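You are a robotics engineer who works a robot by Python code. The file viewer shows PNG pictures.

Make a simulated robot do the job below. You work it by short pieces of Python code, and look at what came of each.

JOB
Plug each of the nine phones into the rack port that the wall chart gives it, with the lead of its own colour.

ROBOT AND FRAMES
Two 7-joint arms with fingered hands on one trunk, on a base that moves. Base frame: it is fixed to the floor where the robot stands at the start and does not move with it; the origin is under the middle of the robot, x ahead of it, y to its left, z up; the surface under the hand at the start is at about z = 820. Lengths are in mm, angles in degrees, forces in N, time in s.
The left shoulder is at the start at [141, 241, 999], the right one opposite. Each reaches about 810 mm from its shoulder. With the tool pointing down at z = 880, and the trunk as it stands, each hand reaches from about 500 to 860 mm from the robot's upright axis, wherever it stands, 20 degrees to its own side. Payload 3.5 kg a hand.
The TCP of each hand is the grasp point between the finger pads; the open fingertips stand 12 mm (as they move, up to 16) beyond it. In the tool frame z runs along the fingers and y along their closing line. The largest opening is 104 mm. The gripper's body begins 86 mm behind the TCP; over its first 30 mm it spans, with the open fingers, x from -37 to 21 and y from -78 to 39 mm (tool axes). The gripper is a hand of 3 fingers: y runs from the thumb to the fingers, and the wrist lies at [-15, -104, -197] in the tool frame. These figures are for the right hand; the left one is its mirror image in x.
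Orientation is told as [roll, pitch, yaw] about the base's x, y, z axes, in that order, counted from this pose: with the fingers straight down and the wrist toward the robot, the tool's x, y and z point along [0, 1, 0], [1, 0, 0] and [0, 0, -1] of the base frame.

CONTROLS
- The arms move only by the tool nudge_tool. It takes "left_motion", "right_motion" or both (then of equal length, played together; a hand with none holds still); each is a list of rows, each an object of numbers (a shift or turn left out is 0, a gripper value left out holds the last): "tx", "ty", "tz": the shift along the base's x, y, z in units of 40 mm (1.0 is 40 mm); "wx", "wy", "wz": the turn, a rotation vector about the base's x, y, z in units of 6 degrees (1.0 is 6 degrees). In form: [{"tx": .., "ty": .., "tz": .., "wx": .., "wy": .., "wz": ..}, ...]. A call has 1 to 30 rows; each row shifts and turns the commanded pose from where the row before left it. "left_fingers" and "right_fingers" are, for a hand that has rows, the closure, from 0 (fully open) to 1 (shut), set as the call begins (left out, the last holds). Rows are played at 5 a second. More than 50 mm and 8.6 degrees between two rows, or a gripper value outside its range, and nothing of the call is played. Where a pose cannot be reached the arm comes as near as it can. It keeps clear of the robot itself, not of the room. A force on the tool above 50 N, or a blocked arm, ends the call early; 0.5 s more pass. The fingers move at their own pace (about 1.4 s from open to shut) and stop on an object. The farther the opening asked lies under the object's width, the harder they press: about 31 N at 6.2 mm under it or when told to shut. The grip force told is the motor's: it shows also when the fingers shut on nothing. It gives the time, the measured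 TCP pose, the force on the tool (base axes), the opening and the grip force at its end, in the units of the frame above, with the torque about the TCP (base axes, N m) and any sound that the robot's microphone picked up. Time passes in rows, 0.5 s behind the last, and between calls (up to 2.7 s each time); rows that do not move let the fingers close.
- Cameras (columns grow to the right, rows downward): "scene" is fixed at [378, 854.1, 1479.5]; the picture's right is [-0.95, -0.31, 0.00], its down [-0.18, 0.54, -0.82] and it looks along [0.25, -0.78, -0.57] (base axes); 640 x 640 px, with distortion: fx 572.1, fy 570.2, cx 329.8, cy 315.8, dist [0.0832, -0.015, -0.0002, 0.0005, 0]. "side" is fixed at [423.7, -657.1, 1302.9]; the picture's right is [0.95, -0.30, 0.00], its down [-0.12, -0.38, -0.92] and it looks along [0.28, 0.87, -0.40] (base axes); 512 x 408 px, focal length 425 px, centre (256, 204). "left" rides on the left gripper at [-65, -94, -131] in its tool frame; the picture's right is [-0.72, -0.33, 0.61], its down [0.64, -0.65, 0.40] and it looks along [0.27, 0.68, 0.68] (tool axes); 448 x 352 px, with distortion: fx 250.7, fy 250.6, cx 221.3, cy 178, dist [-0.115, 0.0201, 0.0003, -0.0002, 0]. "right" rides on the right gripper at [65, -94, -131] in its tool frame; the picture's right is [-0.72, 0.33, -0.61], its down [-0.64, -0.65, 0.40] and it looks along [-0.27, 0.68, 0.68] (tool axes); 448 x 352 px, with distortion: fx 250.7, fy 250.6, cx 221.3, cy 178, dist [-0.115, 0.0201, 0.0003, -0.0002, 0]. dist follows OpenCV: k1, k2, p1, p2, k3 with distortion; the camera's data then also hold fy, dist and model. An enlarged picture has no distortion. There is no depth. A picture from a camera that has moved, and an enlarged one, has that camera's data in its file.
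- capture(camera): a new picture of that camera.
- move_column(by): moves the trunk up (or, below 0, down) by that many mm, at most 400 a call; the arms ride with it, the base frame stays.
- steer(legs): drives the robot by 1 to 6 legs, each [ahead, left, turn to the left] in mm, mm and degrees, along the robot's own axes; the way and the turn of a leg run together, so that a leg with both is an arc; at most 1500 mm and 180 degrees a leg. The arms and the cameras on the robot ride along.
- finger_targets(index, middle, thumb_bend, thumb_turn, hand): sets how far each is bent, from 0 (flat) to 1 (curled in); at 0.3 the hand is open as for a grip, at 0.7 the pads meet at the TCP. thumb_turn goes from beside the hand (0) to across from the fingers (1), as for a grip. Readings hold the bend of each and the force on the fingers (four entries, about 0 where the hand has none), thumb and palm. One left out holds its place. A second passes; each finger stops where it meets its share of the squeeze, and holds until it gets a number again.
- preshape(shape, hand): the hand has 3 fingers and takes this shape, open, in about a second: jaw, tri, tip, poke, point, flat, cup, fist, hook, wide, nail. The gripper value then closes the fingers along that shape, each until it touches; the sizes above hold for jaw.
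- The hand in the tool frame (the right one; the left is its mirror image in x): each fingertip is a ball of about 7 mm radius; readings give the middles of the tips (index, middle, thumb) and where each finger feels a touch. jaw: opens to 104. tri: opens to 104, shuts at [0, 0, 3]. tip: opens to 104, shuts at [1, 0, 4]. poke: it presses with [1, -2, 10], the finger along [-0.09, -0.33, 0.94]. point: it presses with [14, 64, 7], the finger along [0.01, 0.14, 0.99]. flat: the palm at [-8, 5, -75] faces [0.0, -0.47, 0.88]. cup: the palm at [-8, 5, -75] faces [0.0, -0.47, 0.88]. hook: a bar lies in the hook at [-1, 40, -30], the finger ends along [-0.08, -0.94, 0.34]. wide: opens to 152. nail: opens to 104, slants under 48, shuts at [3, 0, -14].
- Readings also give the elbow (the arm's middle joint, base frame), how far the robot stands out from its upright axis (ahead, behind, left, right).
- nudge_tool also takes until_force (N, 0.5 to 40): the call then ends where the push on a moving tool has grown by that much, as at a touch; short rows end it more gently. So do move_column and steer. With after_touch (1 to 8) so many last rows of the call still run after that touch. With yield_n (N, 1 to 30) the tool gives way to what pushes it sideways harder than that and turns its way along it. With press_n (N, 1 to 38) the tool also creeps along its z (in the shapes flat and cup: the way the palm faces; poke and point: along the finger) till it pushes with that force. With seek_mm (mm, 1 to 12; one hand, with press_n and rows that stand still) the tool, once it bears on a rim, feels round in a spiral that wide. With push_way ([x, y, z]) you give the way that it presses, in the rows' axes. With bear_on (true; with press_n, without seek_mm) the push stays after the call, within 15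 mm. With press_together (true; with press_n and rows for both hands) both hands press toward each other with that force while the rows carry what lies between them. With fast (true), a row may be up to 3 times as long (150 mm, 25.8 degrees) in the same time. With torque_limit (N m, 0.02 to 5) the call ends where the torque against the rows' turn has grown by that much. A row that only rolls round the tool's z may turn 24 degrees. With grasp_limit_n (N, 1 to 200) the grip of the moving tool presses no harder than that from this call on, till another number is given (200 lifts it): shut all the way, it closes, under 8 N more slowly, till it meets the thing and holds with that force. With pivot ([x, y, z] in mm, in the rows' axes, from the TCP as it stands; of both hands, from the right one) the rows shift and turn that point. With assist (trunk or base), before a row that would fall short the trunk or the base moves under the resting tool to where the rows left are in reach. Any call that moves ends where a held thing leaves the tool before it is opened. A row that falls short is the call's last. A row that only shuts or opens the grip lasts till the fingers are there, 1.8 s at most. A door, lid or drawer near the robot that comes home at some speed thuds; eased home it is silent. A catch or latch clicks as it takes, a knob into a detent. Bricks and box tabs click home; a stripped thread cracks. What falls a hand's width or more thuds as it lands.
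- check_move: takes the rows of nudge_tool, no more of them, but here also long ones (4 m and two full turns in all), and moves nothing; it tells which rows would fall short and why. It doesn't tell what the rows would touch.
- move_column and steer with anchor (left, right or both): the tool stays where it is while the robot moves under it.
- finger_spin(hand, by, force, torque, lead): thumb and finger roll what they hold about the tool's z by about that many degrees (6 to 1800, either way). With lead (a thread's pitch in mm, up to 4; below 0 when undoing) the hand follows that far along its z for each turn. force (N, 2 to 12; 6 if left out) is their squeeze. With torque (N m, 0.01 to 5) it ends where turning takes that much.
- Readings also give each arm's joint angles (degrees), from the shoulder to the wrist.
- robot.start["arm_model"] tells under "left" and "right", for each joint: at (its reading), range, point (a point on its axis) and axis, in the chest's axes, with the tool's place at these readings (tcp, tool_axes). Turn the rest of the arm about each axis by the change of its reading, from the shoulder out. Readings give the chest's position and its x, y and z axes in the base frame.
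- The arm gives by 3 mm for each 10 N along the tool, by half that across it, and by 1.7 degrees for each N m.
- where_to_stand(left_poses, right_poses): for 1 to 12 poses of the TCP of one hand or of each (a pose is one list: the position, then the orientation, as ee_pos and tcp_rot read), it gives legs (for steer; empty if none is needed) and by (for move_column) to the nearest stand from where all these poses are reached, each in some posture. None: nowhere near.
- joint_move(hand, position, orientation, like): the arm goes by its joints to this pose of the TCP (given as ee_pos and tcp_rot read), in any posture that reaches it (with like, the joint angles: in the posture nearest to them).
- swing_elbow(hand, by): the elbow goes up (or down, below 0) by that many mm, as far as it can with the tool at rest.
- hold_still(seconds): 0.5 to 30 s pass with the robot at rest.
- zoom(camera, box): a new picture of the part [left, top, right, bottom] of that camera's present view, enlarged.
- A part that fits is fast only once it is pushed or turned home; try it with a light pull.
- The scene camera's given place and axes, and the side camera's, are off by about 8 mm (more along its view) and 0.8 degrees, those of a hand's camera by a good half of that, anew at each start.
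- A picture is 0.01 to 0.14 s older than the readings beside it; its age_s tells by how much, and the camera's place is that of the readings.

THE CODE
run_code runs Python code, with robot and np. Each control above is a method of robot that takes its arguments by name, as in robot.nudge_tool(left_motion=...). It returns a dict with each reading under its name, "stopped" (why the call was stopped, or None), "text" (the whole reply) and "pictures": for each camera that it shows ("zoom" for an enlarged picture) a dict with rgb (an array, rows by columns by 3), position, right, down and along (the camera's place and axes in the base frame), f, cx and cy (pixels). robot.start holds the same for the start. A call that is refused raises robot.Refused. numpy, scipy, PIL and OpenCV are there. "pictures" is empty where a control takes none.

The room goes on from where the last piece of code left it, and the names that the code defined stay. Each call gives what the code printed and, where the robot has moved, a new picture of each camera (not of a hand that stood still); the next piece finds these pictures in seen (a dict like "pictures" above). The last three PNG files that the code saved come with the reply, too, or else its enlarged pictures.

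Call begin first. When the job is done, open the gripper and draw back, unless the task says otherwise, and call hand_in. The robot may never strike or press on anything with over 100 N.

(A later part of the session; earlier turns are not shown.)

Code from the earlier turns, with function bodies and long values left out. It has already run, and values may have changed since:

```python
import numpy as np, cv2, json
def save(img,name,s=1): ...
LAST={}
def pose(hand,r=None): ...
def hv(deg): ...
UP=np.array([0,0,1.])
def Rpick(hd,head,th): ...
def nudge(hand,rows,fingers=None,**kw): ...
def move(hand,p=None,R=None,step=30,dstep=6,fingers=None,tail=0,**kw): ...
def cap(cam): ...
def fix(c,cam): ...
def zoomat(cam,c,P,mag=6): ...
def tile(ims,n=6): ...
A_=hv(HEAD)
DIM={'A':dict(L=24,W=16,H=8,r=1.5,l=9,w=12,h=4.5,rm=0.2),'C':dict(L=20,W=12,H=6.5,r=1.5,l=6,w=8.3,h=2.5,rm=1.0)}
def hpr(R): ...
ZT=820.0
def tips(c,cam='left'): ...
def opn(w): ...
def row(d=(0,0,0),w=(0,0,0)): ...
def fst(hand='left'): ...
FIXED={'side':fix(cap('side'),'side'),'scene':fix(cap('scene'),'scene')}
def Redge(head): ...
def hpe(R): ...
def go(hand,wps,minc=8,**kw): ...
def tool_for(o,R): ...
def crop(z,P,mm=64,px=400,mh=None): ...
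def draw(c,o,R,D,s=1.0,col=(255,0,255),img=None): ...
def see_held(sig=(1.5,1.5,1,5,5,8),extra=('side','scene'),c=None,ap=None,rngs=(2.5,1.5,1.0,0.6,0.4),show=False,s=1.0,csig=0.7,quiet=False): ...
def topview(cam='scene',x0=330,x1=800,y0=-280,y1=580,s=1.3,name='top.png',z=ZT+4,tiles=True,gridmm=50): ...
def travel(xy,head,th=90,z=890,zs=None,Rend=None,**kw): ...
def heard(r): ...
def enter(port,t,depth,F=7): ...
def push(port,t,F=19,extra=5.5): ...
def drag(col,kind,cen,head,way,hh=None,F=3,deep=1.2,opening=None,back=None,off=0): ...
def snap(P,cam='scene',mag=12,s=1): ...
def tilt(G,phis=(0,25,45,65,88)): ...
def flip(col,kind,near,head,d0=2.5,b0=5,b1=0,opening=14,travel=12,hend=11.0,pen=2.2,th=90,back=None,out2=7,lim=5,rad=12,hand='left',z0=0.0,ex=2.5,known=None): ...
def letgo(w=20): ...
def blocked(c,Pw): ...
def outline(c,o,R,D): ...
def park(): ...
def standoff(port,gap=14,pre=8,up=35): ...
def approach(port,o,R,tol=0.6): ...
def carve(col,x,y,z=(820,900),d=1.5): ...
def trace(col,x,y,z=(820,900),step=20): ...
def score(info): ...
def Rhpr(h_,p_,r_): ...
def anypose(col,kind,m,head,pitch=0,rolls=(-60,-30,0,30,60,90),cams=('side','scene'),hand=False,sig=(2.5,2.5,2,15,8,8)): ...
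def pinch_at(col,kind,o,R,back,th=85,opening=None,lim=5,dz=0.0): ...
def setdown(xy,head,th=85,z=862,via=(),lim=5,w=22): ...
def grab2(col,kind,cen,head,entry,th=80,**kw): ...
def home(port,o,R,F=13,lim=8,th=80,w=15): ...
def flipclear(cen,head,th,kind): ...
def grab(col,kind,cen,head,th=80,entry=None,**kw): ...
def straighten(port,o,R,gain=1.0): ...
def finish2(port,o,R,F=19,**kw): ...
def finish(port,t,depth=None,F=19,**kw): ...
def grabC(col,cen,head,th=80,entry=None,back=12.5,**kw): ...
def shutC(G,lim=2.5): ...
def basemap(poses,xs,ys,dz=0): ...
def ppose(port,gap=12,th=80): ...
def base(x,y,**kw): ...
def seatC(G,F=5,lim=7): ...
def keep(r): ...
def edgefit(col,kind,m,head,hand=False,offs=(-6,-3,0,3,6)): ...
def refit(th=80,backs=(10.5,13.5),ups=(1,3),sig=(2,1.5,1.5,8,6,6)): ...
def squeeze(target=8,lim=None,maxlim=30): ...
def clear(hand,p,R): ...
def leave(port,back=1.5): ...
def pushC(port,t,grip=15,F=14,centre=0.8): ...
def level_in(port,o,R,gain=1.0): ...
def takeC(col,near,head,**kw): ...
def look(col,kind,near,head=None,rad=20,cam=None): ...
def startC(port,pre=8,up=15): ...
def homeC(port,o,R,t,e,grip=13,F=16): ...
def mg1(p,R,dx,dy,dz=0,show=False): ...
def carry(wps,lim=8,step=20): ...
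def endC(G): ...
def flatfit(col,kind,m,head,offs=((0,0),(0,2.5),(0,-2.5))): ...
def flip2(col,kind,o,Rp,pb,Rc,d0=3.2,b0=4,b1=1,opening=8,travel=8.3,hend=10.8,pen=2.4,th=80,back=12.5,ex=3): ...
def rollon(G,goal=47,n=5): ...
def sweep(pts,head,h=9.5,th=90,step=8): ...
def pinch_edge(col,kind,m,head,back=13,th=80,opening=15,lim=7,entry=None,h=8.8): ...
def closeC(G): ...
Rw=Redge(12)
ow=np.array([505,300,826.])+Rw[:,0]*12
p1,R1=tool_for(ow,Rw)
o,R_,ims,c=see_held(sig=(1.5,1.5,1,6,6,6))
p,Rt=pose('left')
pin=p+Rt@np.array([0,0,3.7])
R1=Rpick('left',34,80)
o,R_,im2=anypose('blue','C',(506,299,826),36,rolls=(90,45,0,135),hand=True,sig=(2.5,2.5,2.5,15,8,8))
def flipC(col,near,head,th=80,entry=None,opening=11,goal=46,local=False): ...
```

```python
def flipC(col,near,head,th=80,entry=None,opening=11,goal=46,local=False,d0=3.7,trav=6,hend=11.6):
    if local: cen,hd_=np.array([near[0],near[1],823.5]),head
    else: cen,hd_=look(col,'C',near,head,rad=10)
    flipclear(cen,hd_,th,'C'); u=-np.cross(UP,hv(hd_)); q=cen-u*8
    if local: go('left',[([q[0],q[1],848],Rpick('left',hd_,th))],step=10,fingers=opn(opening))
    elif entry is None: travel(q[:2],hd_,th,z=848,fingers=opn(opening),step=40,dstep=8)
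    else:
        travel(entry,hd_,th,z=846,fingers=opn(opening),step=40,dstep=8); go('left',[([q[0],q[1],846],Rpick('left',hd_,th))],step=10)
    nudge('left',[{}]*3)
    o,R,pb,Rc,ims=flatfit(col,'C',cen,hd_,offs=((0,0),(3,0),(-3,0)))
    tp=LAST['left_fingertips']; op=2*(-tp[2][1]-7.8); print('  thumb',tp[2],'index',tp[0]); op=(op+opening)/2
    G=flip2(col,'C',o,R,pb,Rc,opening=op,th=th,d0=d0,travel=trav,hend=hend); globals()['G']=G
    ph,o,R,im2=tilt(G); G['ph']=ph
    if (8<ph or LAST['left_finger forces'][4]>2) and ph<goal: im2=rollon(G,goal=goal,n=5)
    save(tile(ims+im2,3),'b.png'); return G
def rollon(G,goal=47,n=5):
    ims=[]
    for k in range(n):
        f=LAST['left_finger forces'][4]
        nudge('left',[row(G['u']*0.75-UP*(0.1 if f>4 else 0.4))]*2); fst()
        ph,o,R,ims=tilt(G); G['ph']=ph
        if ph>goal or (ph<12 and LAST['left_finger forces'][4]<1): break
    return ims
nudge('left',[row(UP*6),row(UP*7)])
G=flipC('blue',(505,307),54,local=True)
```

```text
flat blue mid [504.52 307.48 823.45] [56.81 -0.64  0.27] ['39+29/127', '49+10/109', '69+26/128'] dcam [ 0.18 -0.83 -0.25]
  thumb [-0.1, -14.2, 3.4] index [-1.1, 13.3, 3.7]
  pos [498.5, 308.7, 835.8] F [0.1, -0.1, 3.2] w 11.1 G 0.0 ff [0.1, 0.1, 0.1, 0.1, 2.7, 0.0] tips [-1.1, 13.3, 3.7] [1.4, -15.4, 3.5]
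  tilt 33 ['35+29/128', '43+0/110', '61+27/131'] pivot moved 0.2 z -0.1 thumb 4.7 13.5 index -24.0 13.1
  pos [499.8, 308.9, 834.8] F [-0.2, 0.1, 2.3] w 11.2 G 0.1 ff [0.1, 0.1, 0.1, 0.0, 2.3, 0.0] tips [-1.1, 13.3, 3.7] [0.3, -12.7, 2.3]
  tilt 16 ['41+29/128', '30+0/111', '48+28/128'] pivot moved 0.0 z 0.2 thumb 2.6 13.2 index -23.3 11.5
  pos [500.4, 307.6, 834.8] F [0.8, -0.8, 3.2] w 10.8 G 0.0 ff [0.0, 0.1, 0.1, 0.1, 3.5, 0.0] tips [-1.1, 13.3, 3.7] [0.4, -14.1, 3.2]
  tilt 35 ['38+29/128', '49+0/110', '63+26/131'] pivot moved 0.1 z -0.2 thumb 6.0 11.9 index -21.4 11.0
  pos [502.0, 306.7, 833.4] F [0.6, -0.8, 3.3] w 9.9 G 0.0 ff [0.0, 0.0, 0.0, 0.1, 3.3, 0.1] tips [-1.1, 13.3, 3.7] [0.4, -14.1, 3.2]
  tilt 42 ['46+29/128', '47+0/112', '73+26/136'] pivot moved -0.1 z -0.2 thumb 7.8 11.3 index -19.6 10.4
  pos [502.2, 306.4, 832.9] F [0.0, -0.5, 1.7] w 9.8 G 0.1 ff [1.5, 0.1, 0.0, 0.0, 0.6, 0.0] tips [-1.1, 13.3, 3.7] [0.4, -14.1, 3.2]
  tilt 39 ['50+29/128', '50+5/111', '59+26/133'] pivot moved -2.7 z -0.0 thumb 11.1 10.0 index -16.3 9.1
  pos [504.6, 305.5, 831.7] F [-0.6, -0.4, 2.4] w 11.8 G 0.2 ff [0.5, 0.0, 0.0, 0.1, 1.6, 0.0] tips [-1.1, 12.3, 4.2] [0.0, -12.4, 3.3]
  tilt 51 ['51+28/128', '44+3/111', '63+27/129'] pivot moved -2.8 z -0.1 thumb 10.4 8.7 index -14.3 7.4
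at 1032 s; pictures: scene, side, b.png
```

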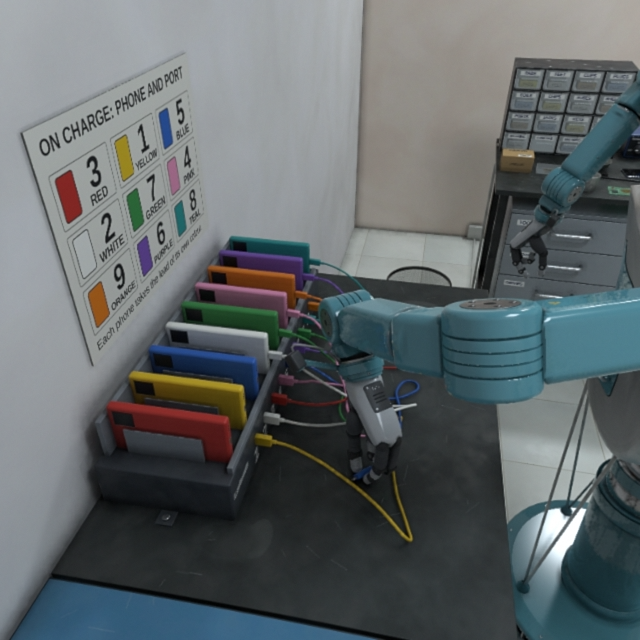

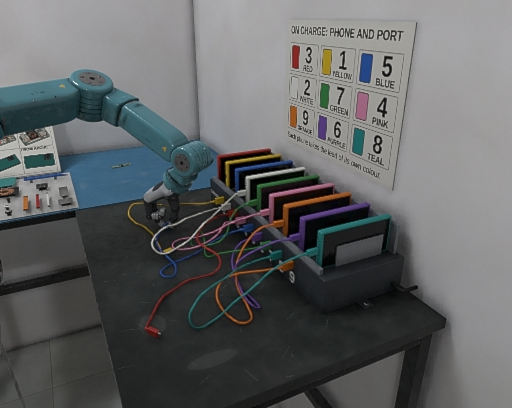

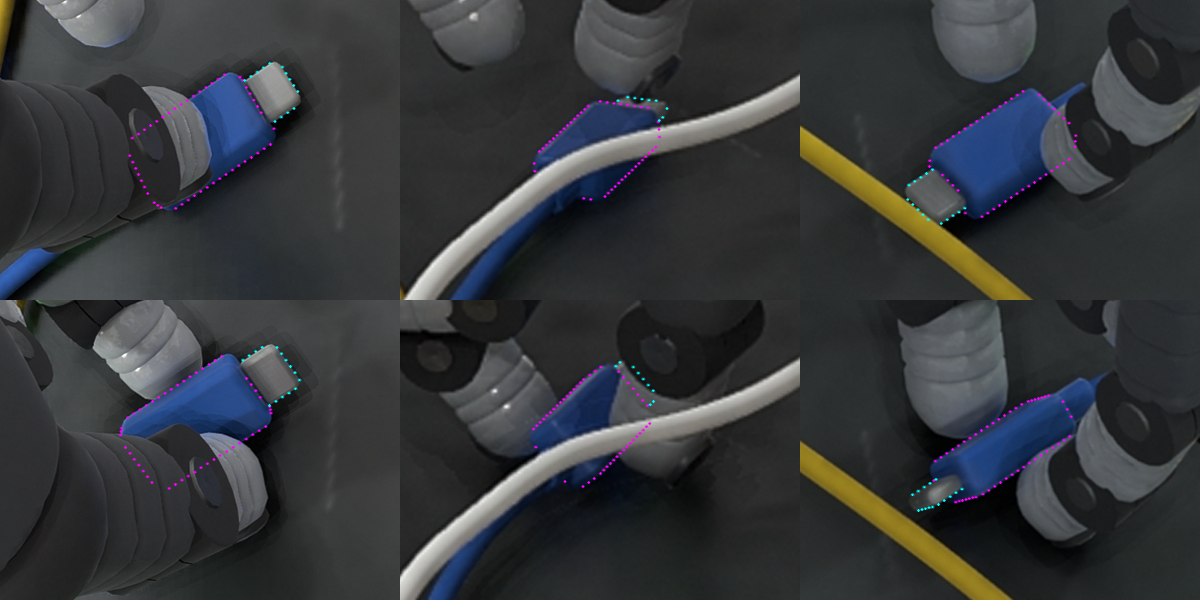

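```python
ims=shutC(G)
if 70<G['ph']<105: ims=ims+seatC(G)
save(tile(ims,3),'a.png')
```

```text
pos [508.7, 304.1, 834.6] F [-0.5, 0.0, 0.5] w 0.3 G 2.8 ff [3.1, 0.0, 0.0, 0.0, 3.0, 0.1] tips [-1.2, 9.6, 3.3] [-0.2, -9.1, 3.7]
[[-0.5, 5.1, 4.0], None, [0.0, -3.1, 5.3]]
  tilt 80 ['29+26/126', '27+0/111', '49+28/132'] pivot moved -3.9 z 2.4 thumb 12.2 12.5 index -6.5 12.7
  pos [508.3, 303.2, 833.4] F [1.2, -0.1, 1.2] w 0.3 G 2.2 ff [3.4, 0.0, 0.0, 0.0, 3.3, 0.1] tips [-1.2, 9.6, 3.3] [-0.2, -9.1, 3.7]
[[-0.4, 4.4, 4.3], None, [0.1, -3.2, 4.4]]
  pos [507.5, 304.1, 841.0] F [-0.5, -0.1, -0.3] w 0.6 G 6.9 ff [7.2, 0.1, 0.0, 0.1, 7.1, 0.0] tips [-1.2, 8.5, 4.1] [-0.7, -8.7, 2.8]
 held theta 79.3 skew -2.1 roll 6.6 pinch in plug [-12.85   2.09   0.03] ['29+20/127', '19+0/112', '38+27/131'] | world [515.75 313.85 834.77] [55.04 -0.54  8.04] dcam [-0.79 -0.27  0.1 ]
at 1036 s; pictures: scene, left, side, a.png
```

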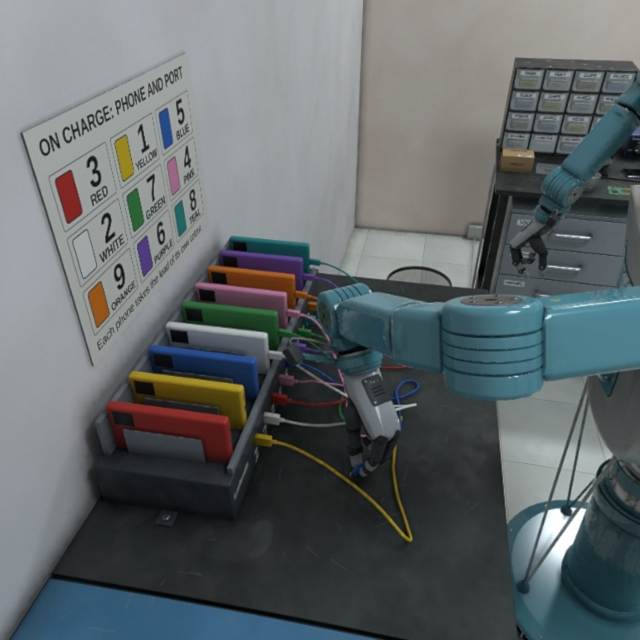

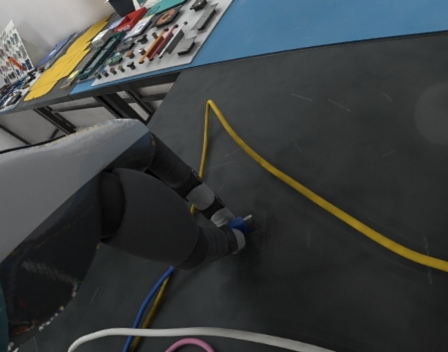

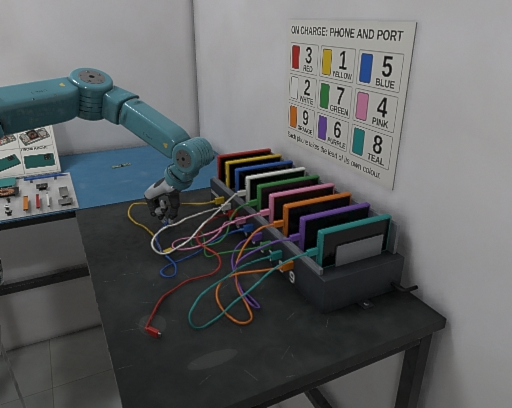

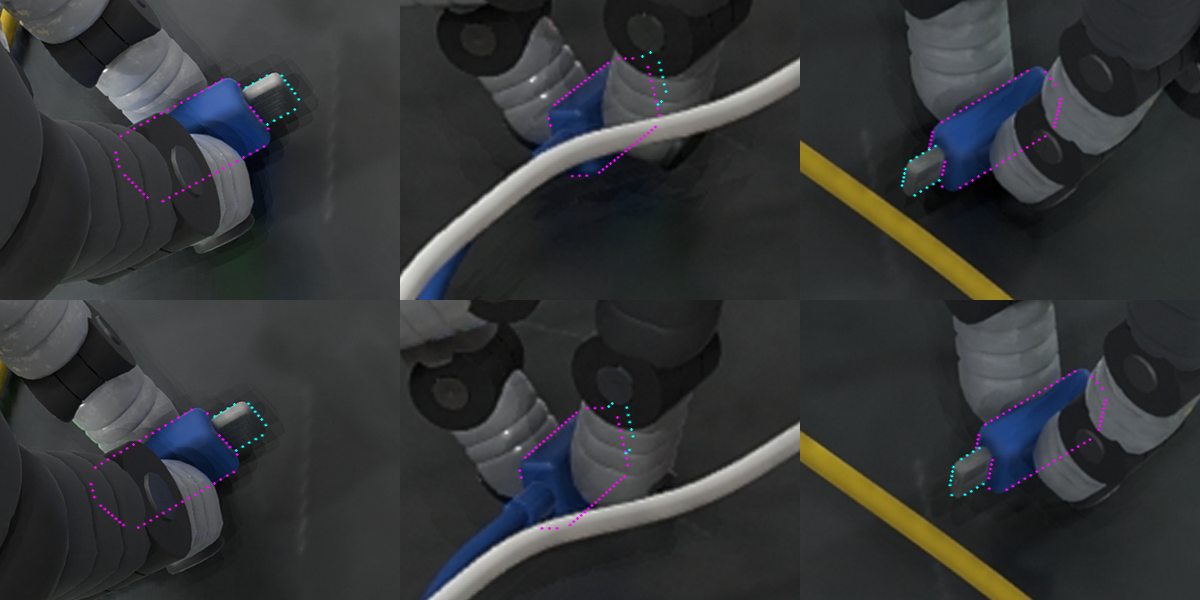

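```python
carry([(508,302,890,50,82),(530,290,950,25,80),(560,278,975,12,80),(598,265,965,12,80)],lim=8); fst()
o,R_,ims,t,e=startC('blue')
homeC('blue',o,R_,t,e,grip=11.5)
park(); topview(x0=380,x1=720,y0=30,y1=450,s=2.3);
```

```text
pos [598.9, 263.8, 963.6] F [-0.1, 0.4, 0.0] w 0.8 G 8.1 ff [7.9, 0.0, 0.0, 0.1, 7.9, 0.1] tips [-1.2, 8.5, 4.1] [-0.7, -8.6, 2.7]
 held theta 81.9 skew -1.9 roll 5.7 pinch in plug [-12.85   2.68   0.44] ['26+28/127', '12+15/120', '25+26/119'] | world [612.13 265.64 959.23] [9.9  1.83 5.27] dcam [-0.14 -0.11 -0.05]
 end clearance (7.4, 'thMCP', 'ph white')
 held theta 81.1 skew -1.6 roll 5.8 pinch in plug [-12.88   2.23   0.2 ] ['21+26/127', '20+13/119', '21+23/118'] | world [660.74 273.34 931.02] [ 8.46 -0.63 -0.04] dcam [ 0.25 -0.83 -0.2 ]
  >> tip vs port (in,left,up) [-10.2    0.28   1.33] turn (roll,pitch down,yaw) [0.04 0.63 0.29]
 held theta 81.2 skew -1.9 roll 5.7 pinch in plug [-12.87   2.38   0.4 ] ['23+23/127', '22+18/119', '14+25/118'] | world [666.06 273.54 929.66] [ 7.83  0.27 -0.21] dcam [ 0.68  0.37 -0.19]
  >> tip vs port (in,left,up) [-4.91 -0.35  0.08] turn (roll,pitch down,yaw) [ 0.21 -0.27 -0.34]
 held theta 81.1 skew -1.7 roll 5.2 pinch in plug [-12.95   2.49   0.36] ['23+24/127', '23+16/119', '15+25/118'] | world [668.55 274.32 929.54] [ 8.5  -0.44 -0.54] dcam [1.42 0.73 0.14]
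  >> tip vs port (in,left,up) [-2.33  0.15 -0.12] turn (roll,pitch down,yaw) [0.54 0.44 0.33]
 enter: F [-2.84 -0.1  -0.5 ] stop []
 held theta 79.4 skew -2.7 roll 4.8 pinch in plug [-12.5    2.59   0.51] ['22+13/111', '23+4/104', '20+7/102'] | world [672.68 275.01 929.68] [ 7.66 -2.26 -0.87] dcam [ 0.81  0.43 -0.1 ]
  >> tip vs port (in,left,up) [ 1.85  0.15 -0.19] turn (roll,pitch down,yaw) [ 0.88  2.26 -0.53]
  pos [660.6, 272.5, 936.9] F [-2.8, -0.5, -0.5] w 0.7 G 7.8 ff [8.0, 0.0, 0.0, 0.0, 8.1, 0.1] tips [-1.2, 8.5, 4.1] [-0.2, -8.8, 2.6]
  pos [660.3, 272.5, 937.1] F [-3.4, 0.4, 0.6] w 0.0 G 11.8 ff [11.0, 0.0, 0.1, 0.0, 10.7, 0.0] tips [-2.2, 7.8, 3.9] [0.2, -7.5, 2.5]
 pushC: f0 3.3 F [-5.03  0.12  0.7 ] stop
  pos [664.2, 273.1, 936.0] F [-5.0, -0.6, 0.7] w 0.0 G 11.6 ff [11.5, 0.0, 0.0, 0.1, 11.7, 0.0] tips [-3.1, 9.1, 3.6] [0.2, -7.5, 2.5]
 held theta 77.3 skew -6.0 roll 2.7 pinch in plug [-11.97   1.94   0.61] ['19+1/94', '18+2/97', '18+0/96'] | world [674.67 275.7  929.24] [ 4.61 -4.64 -2.65] dcam [-0.62  0.14  0.64]
  >> tip vs port (in,left,up) [ 3.89  0.21 -0.9 ] turn (roll,pitch down,yaw) [ 2.8   4.55 -3.67]
 fixed ['30+4/98', '51+4/97'] released [3.73 0.08 0.13] [ 1.79 -2.32 -0.52]
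  [sound] ['heard: snap']
 home: f0 3.7 F [-11.75   1.89   0.3 ]  ['heard: snap']
 fixed ['29+0/86', '35+0/75'] pushed [ 5.83 -0.65  0.11] [ 1.86 -1.96 -2.52]
 straighten -0.8 1.0
 fixed ['30+0/72', '38+0/69'] [ 5.54 -0.89  0.08] [ 2.47 -0.77 -2.85] [-11.77   1.79  -0.6 ]
 push: f0 11.8 F [-6.08  1.98  0.4 ] stop []
 fixed ['27+0/93', '39+0/90'] pushed [ 6.61 -0.63  0.18] [ 1.82 -1.   -1.4 ]
 fixed ['34+0/78', '55+0/69'] left alone [ 7.05  0.93 -0.16] [ 0.73  0.37 -1.35]
at 1064 s; pictures: scene, left, side, a.png, top.png
```

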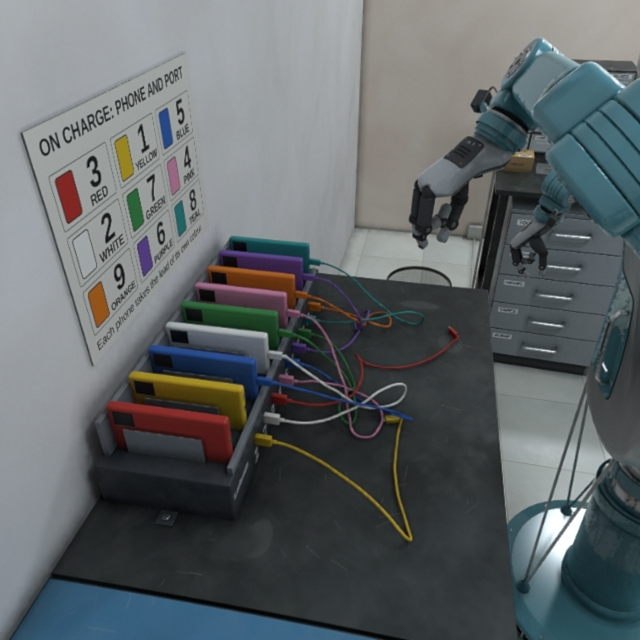

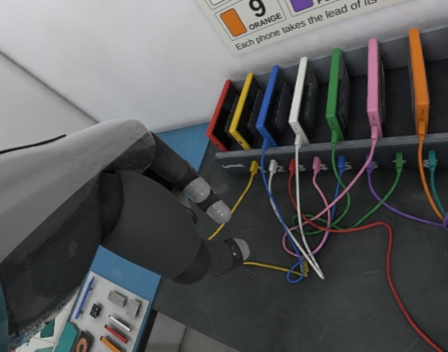

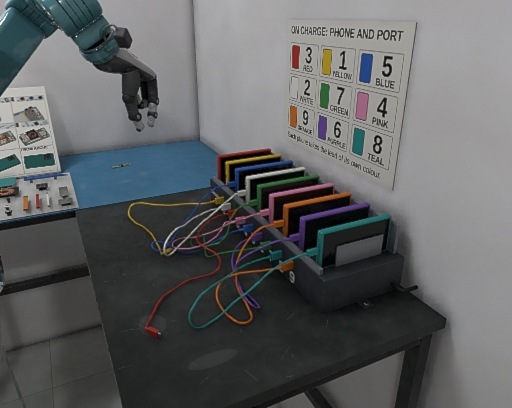

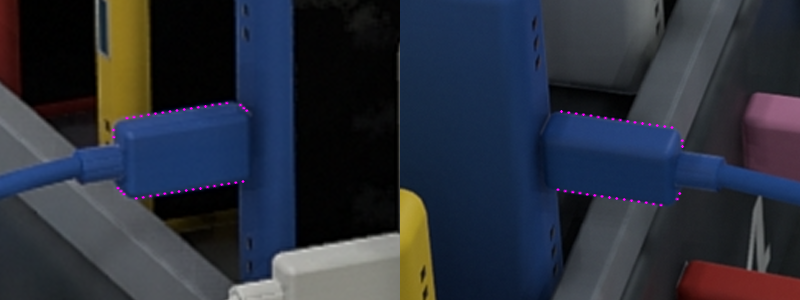

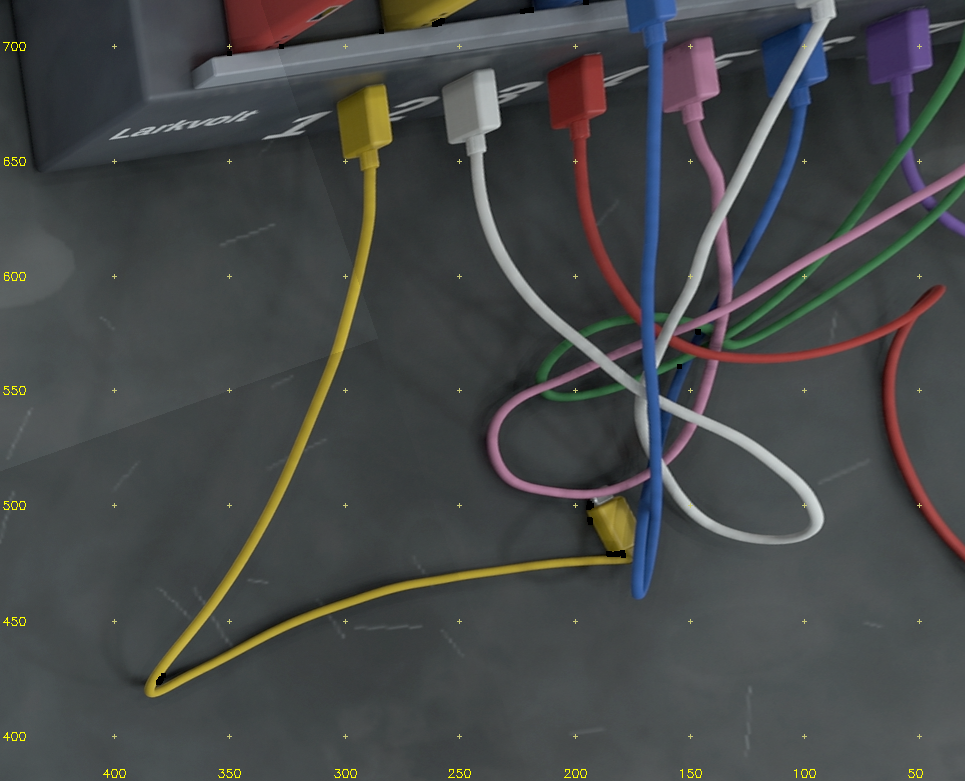

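```python
def sweep(pts,head,h=10.5,th=88,step=8):
    travel(pts[0],head,th,z=880,fingers=opn(1),step=40,dstep=8); R=Rpick('left',head,th); z=ZT+h+3.7
    go('left',[([pts[0][0],pts[0][1],z+4],R)],step=8); keep(robot.nudge_tool(left_motion=[row(-UP*1)]*4,until_force=3)); fst()
    z=pose('left')[0][2]
    go('left',[([x,y,z],R) for x,y in pts[1:]],step=step); fst()
    d=np.array([*pts[-2],0.])-np.array([*pts[-1],0.]); d/=np.linalg.norm(d)
    nudge('left',[row(d*6),row(d*6+UP*6)]+[row(UP*14+d*2)]*5)
sweep([(470,330),(432,388),(402,436)],33)
park(); topview(x0=340,x1=680,y0=100,y1=520,s=2.3);
```

```text
pos [470.7, 329.1, 834.1] F [0.2, -0.5, 0.1] w 0.0 G 8.0 ff [0.0, 0.0, 0.0, 0.1, 0.0, 0.1] tips [-2.4, 2.7, 4.5] [1.4, -8.8, 4.5]
  pos [402.3, 435.4, 834.1] F [2.2, -1.0, 0.4] w 0.0 G 7.8 ff [0.0, 0.0, 0.0, 0.0, 0.0, 0.0] tips [-2.4, -0.3, 3.1] [1.4, -8.8, 4.5]
at 1080 s; pictures: scene, left, side, top.png
```

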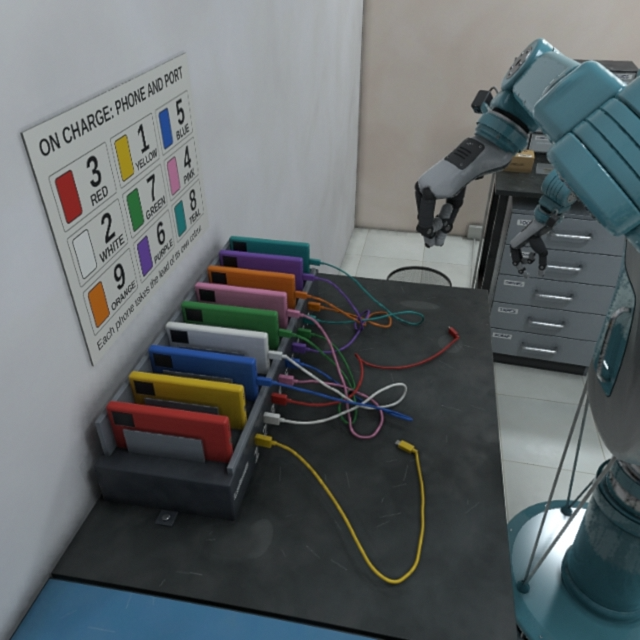

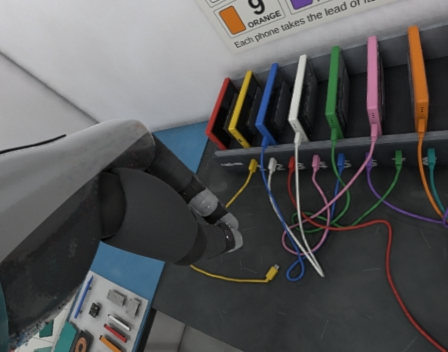

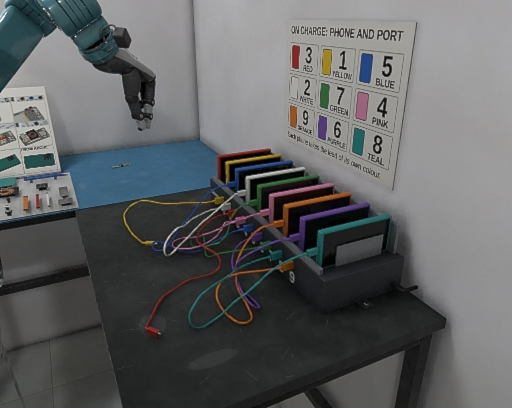

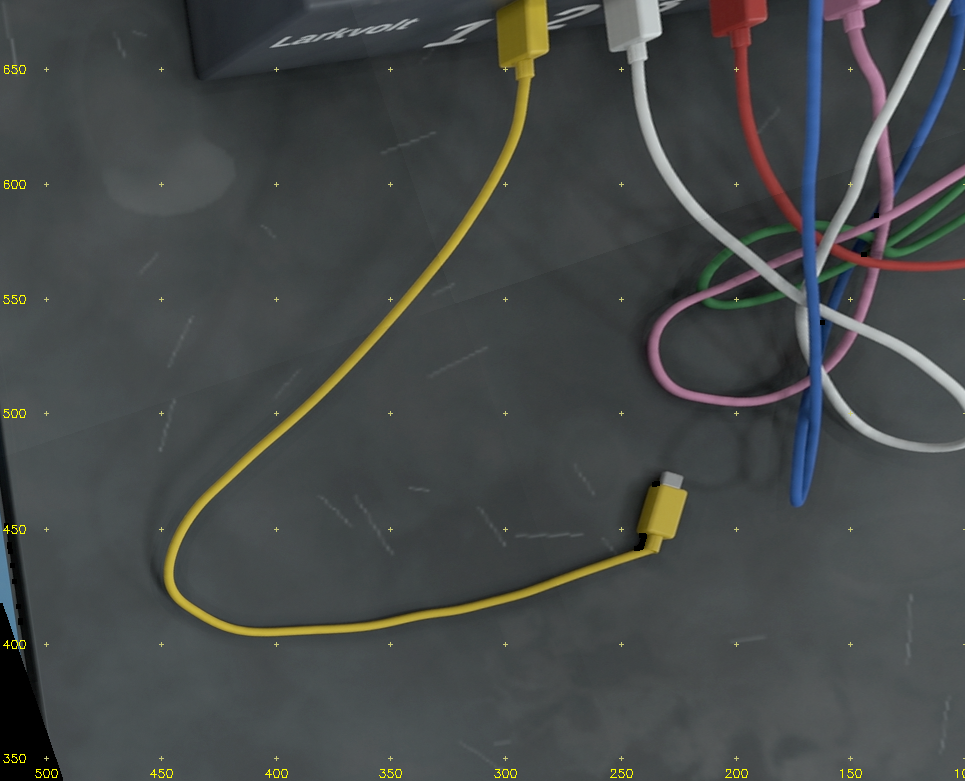

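```python
poses=[((457,232,833),Rpick('left',-18,80)),((457,232,905),Rpick('left',-18,80)),ppose('yellow',5,83)]
basemap(poses,(-20,10,35),(-140,-90,-44))
if min(mg1(p,R,0,0) for p,R in poses)<5: base(10,-110)
G=flipC('yellow',(457,232),-18)
```

```text
y -140 x-20:  21  15  -1 | x10:  15  11  23 | x35:   9   5  20
y  -90 x-20:  18  14   0 | x10:  14  10  19 | x35:   8   4  17
y  -44 x-20:  18  15   9 | x10:  15  11  17 | x35:   9   6  16
  scene yellow C centre [457.11 231.65 823.51] [-16.44   0.18  -1.18] 1.32 ['91+27/118']
  side yellow C centre [455.57 229.63 823.5 ] [-42.31  -0.38  -0.29] 0.95 ['15+10/130']
  flat yellow mid [457.19 231.62 823.32] [-16.1   -0.51   0.15] ['41+29/127', '68+6/128', '32+0/118'] dcam [-0.54  0.26 -0.08]
  thumb [0.3, -12.6, 3.1] index [0.7, 12.1, 4.3]
  pos [457.2, 237.3, 834.6] F [-0.3, -1.6, 4.2] w 9.3 G 0.0 ff [0.0, 0.1, 0.1, 0.0, 3.7, 0.0] tips [0.7, 12.1, 4.3] [0.3, -17.1, 3.4]
  tilt 47 ['35+29/128', '7+16/128', '0+8/122'] pivot moved -2.1 z -0.1 thumb 7.8 11.9 index -21.4 10.3
at 1086 s; pictures: scene, left, side, b.png
```

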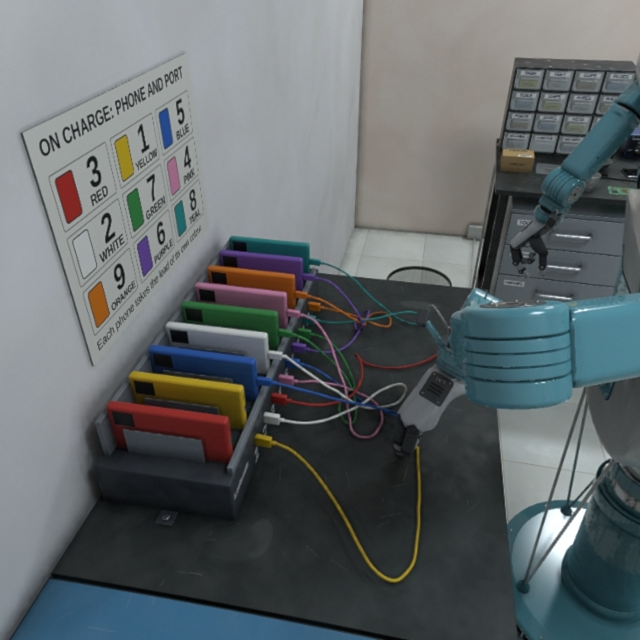

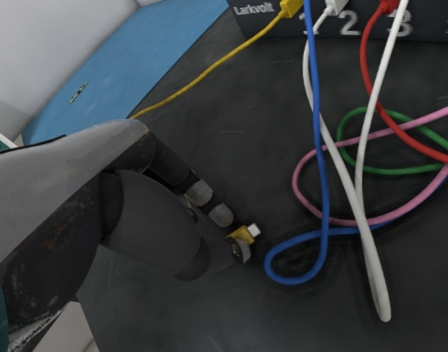

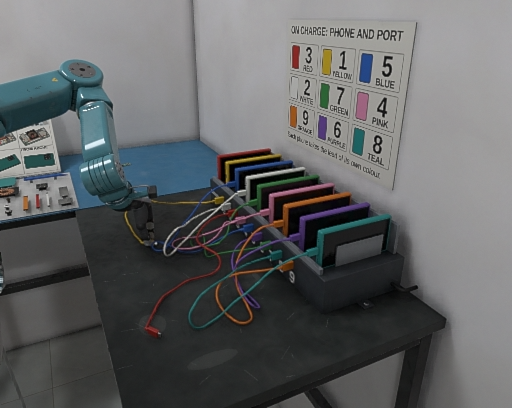

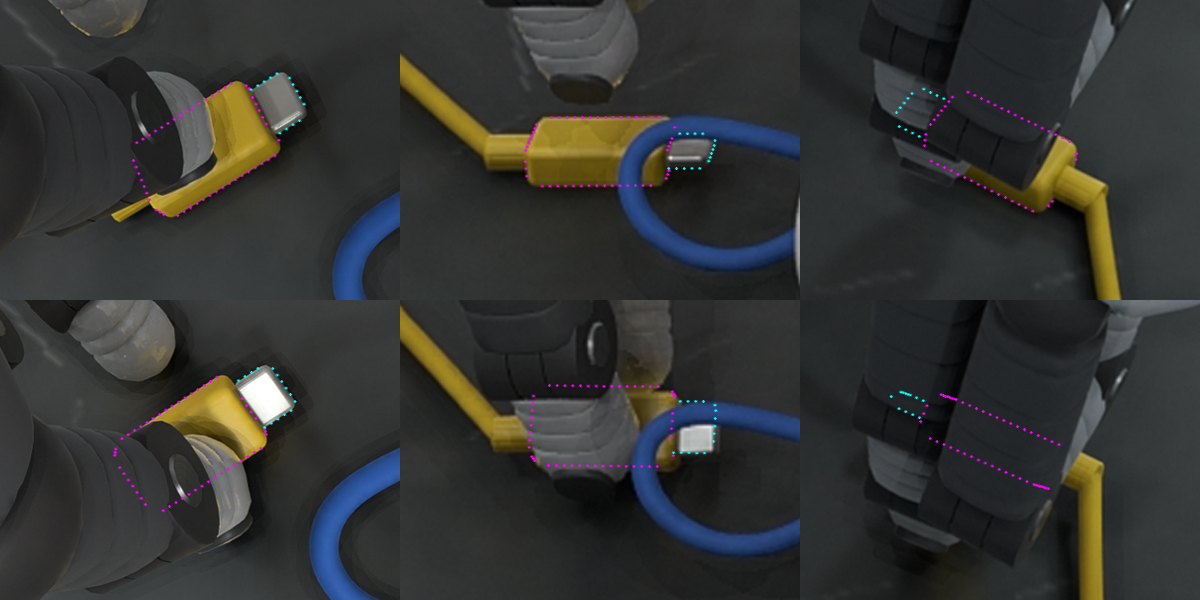

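```python
def tocapture(G,n=4):
    for k in range(n):
        nudge('left',[row(G['u']*1.0-UP*0.35)]*2); fst()
        ph,o,R,ims=tilt(G); G['ph']=ph
        if ph<20: break
        if LAST['left_finger forces'][0]>0.35 and ph>42: break
    return ims
ims=tocapture(G)
if 40<G['ph']<100:
    ims=ims+shutC(G)
    if 70<G['ph']<105: ims=ims+seatC(G)
save(tile(ims,3),'a.png')
```

```text
pos [457.2, 236.2, 832.7] F [-0.2, -0.7, -0.1] w 9.4 G 0.0 ff [0.7, 0.0, 0.0, 0.0, 0.1, 0.0] tips [0.7, 12.1, 4.3] [0.0, -12.9, 2.9]
  tilt 15 ['9+7/128', '1+14/126', '0+23/118'] pivot moved -0.1 z -3.1 thumb 3.7 10.1 index -21.3 8.2
at 1087 s; pictures: scene, side, a.png
```

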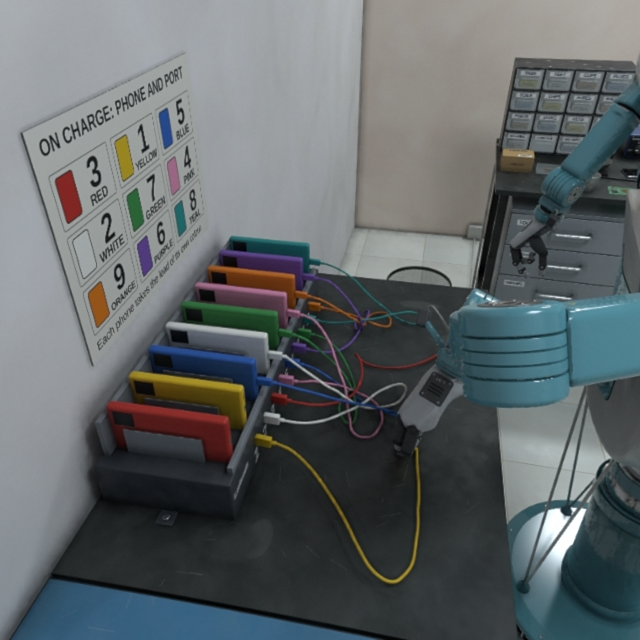

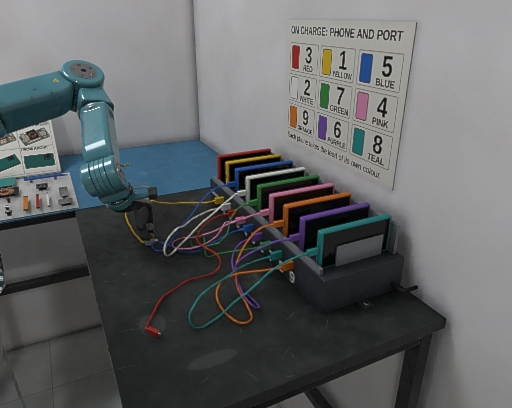

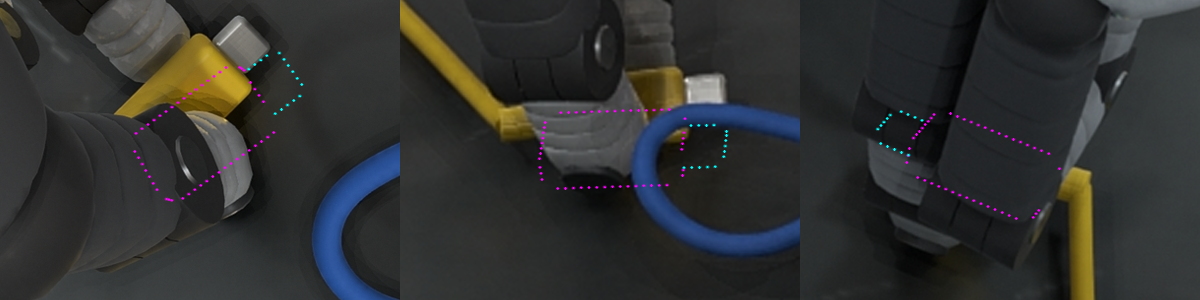

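```python
o,R_,ims=anypose('yellow','C',(458,236,826),-7,rolls=(20,45,65),hand=True,sig=(2.5,2.5,1.5,12,6,8))
c=fix(cap('left'),'left'); T=tips(c)+anypose.T[0]; e_=o+R_@np.array([-12.5,-6,-3.5]); u=-np.cross(UP,hv(hpr(R_)[0]))
print('thumb',(T[2]-e_)@u,T[2][2]-ZT,'index',(T[0]-e_)@u,T[0][2]-ZT,'edge z',e_[2]-ZT,'along',(T[2]-o)@R_[:,0],(T[0]-o)@R_[:,0])
save(tile(ims,3),'a.png')
```

```text
pose yellow C mid [457.68 234.31 826.58] [-3.23  0.28 63.56] ['44+29/126', '22+17/120', '0+10/118'] dcam [ 0.32 -0.33 -0.08]
thumb 12.578853321404628 10.140009190070373 index -11.837262188092039 8.203057505771994 edge z -0.35620379867259544 along -14.500253961258244 -9.260890223444848
at 1087 s; pictures: a.png
```

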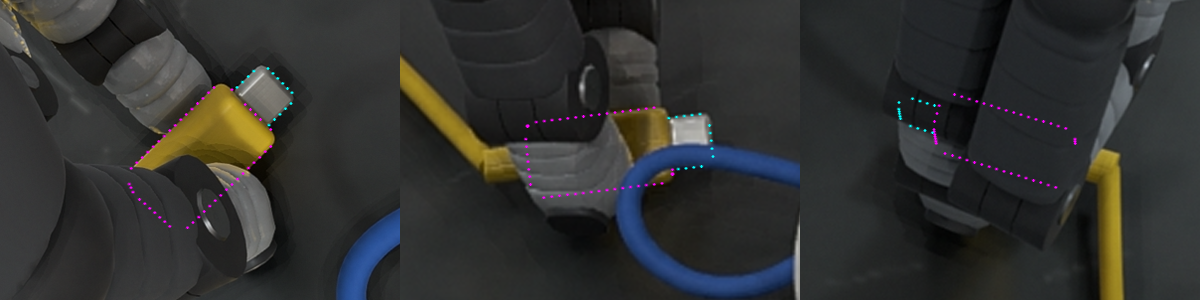

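```python
import inspect
print(o,hpr(R_)); print(LAST['left_fingertips'],LAST['left_finger forces'],LAST.get('left_touch'))
c=fix(cap('left'),'left'); m=np.array([457.7,234.3,826.6])
vs=[fix(zoomat('left',c,m,4.5),'left')]+[fix(zoomat(e,FIXED[e],m,6),e) for e in('side','scene')]
save(tile([draw(crop(v,m),o,R_,DIM['C']) for v in vs]+[crop(v,m)['rgb'] for v in vs],3),'a.png')
```

```text
[468.66 233.69 826.64] [-3.23  0.28 63.56]
[[0.7, 12.1, 4.3], [9.1, -4.1, -46.7], [0.0, -12.9, 2.9]] [0.7, 0.0, 0.0, 0.0, 0.1, 0.0] [[5.6, 13.3, 11.0], None, None]
at 1087 s; pictures: a.png
```

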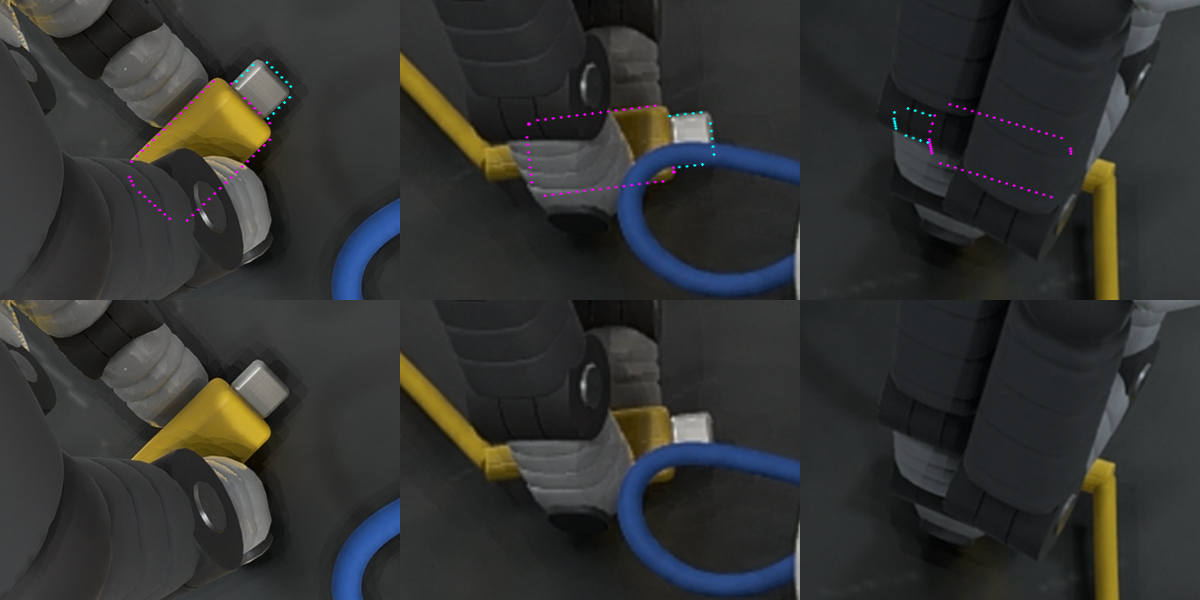

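```python
def Gupd(G,o,R):
    D=DIM[G['kind']]; hd=hpr(R)[0]; a=hv(hd); u=-np.cross(UP,a); e=o+R@np.array([-G['back'],-D['W']/2,-D['H']/2])
    G['a']=a; G['u']=u; G['cen']=e-u*D['W']/2; G['cen'][2]=823.3
Gupd(G,o,R_); print(G)
nudge('left',[row(np.zeros(3),np.array([0,0,2.5]))]*4+[{}]) if 'w' in inspect.signature(row).parameters or len(inspect.signature(row).parameters)>1 else None
fst()
ph,o,R_,ims=tilt(G,phis=(45,65,88)); print(hpr(R_), pose('left')[0]); save(tile(ims,3),'a.png')
```

```text
{'cen': array([456.58, 240.84, 823.3 ]), 'u': array([-0.06, -1.  ,  0.  ]), 'a': array([ 1.  , -0.06,  0.  ]), 'ims': [], 'kind': 'C', 'col': 'yellow', 'back': 12.5, 'hand': 'left', 'ph': np.float64(14.52425162946745)}
  pos [457.0, 235.8, 833.2] F [0.0, 0.5, 0.7] w 9.4 G 0.1 ff [0.0, 0.0, 0.1, 0.0, 0.1, 0.1] tips [0.7, 12.1, 4.3] [0.0, -12.9, 2.9]
  tilt 79 ['52+26/126', '19+10/117', '0+17/119'] pivot moved 0.4 z -0.4 thumb 13.6 11.4 index -11.3 9.5
[-2.84  0.64 78.56] [457.  235.8 833.2]
at 1088 s; pictures: scene, left, side, a.png
```

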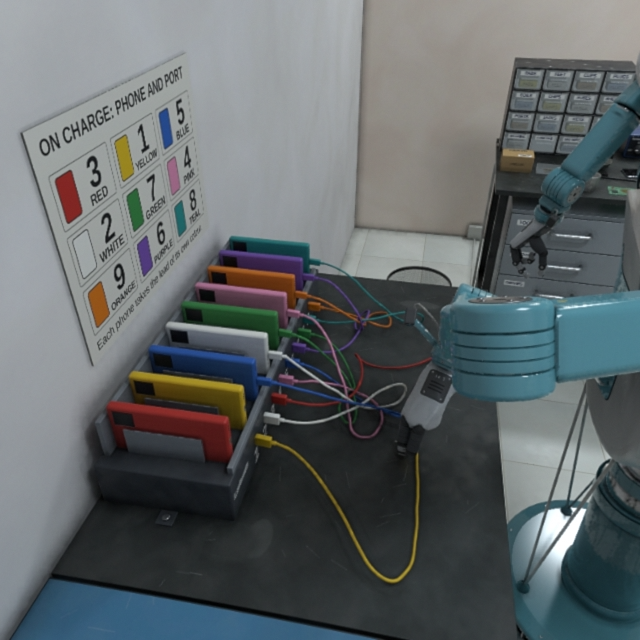

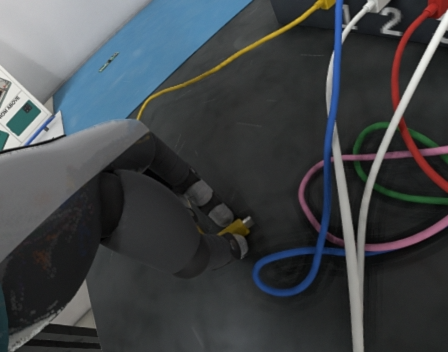

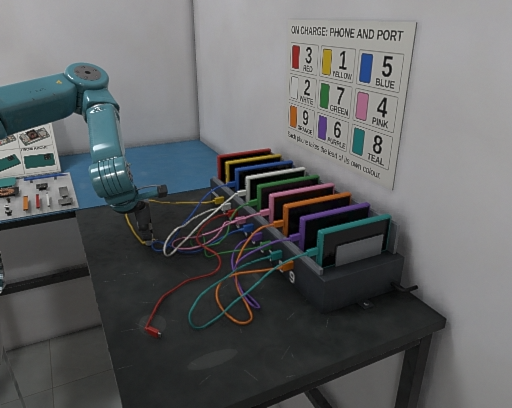

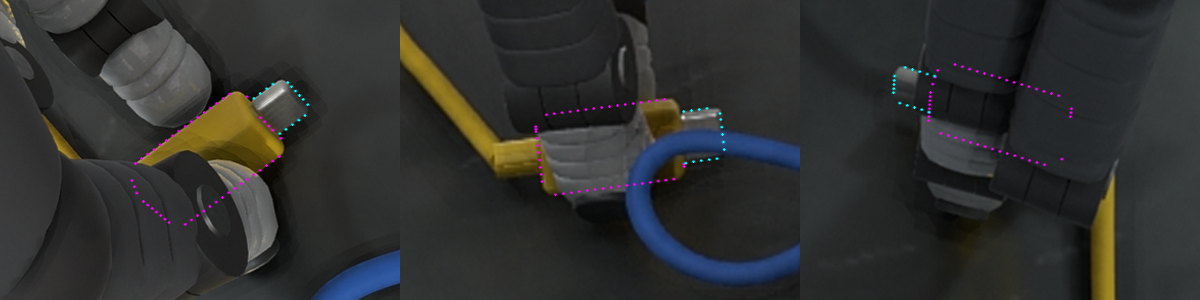

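```python
Gupd(G,o,R_)
nudge('left',[row(G['u']*1.2-UP*0.3),row(G['u']*0.8),{}],fingers=1,grasp_limit_n=2.5); fst(); print(LAST.get('left_touch'))
ph,o,R_,ims=tilt(G,phis=(65,88)); print(hpr(R_), pose('left')[0]); save(tile(ims,3),'a.png')
```

```text
pos [455.9, 234.1, 831.6] F [-0.3, -0.1, 1.2] w 3.7 G 2.6 ff [3.5, 0.0, 0.0, 0.0, 3.1, 0.0] tips [-1.9, 7.5, 4.6] [-0.7, -11.2, 2.9]
[[0.1, 3.4, 5.4], None, [-0.1, -4.9, 2.4]]
  tilt 85 ['35+24/127', '18+7/127', '0+18/119'] pivot moved 0.9 z 0.6 thumb 13.0 9.9 index -5.6 8.1
[-7.64 -0.06 85.31] [455.9 234.1 831.6]
at 1089 s; pictures: scene, left, side, a.png
```

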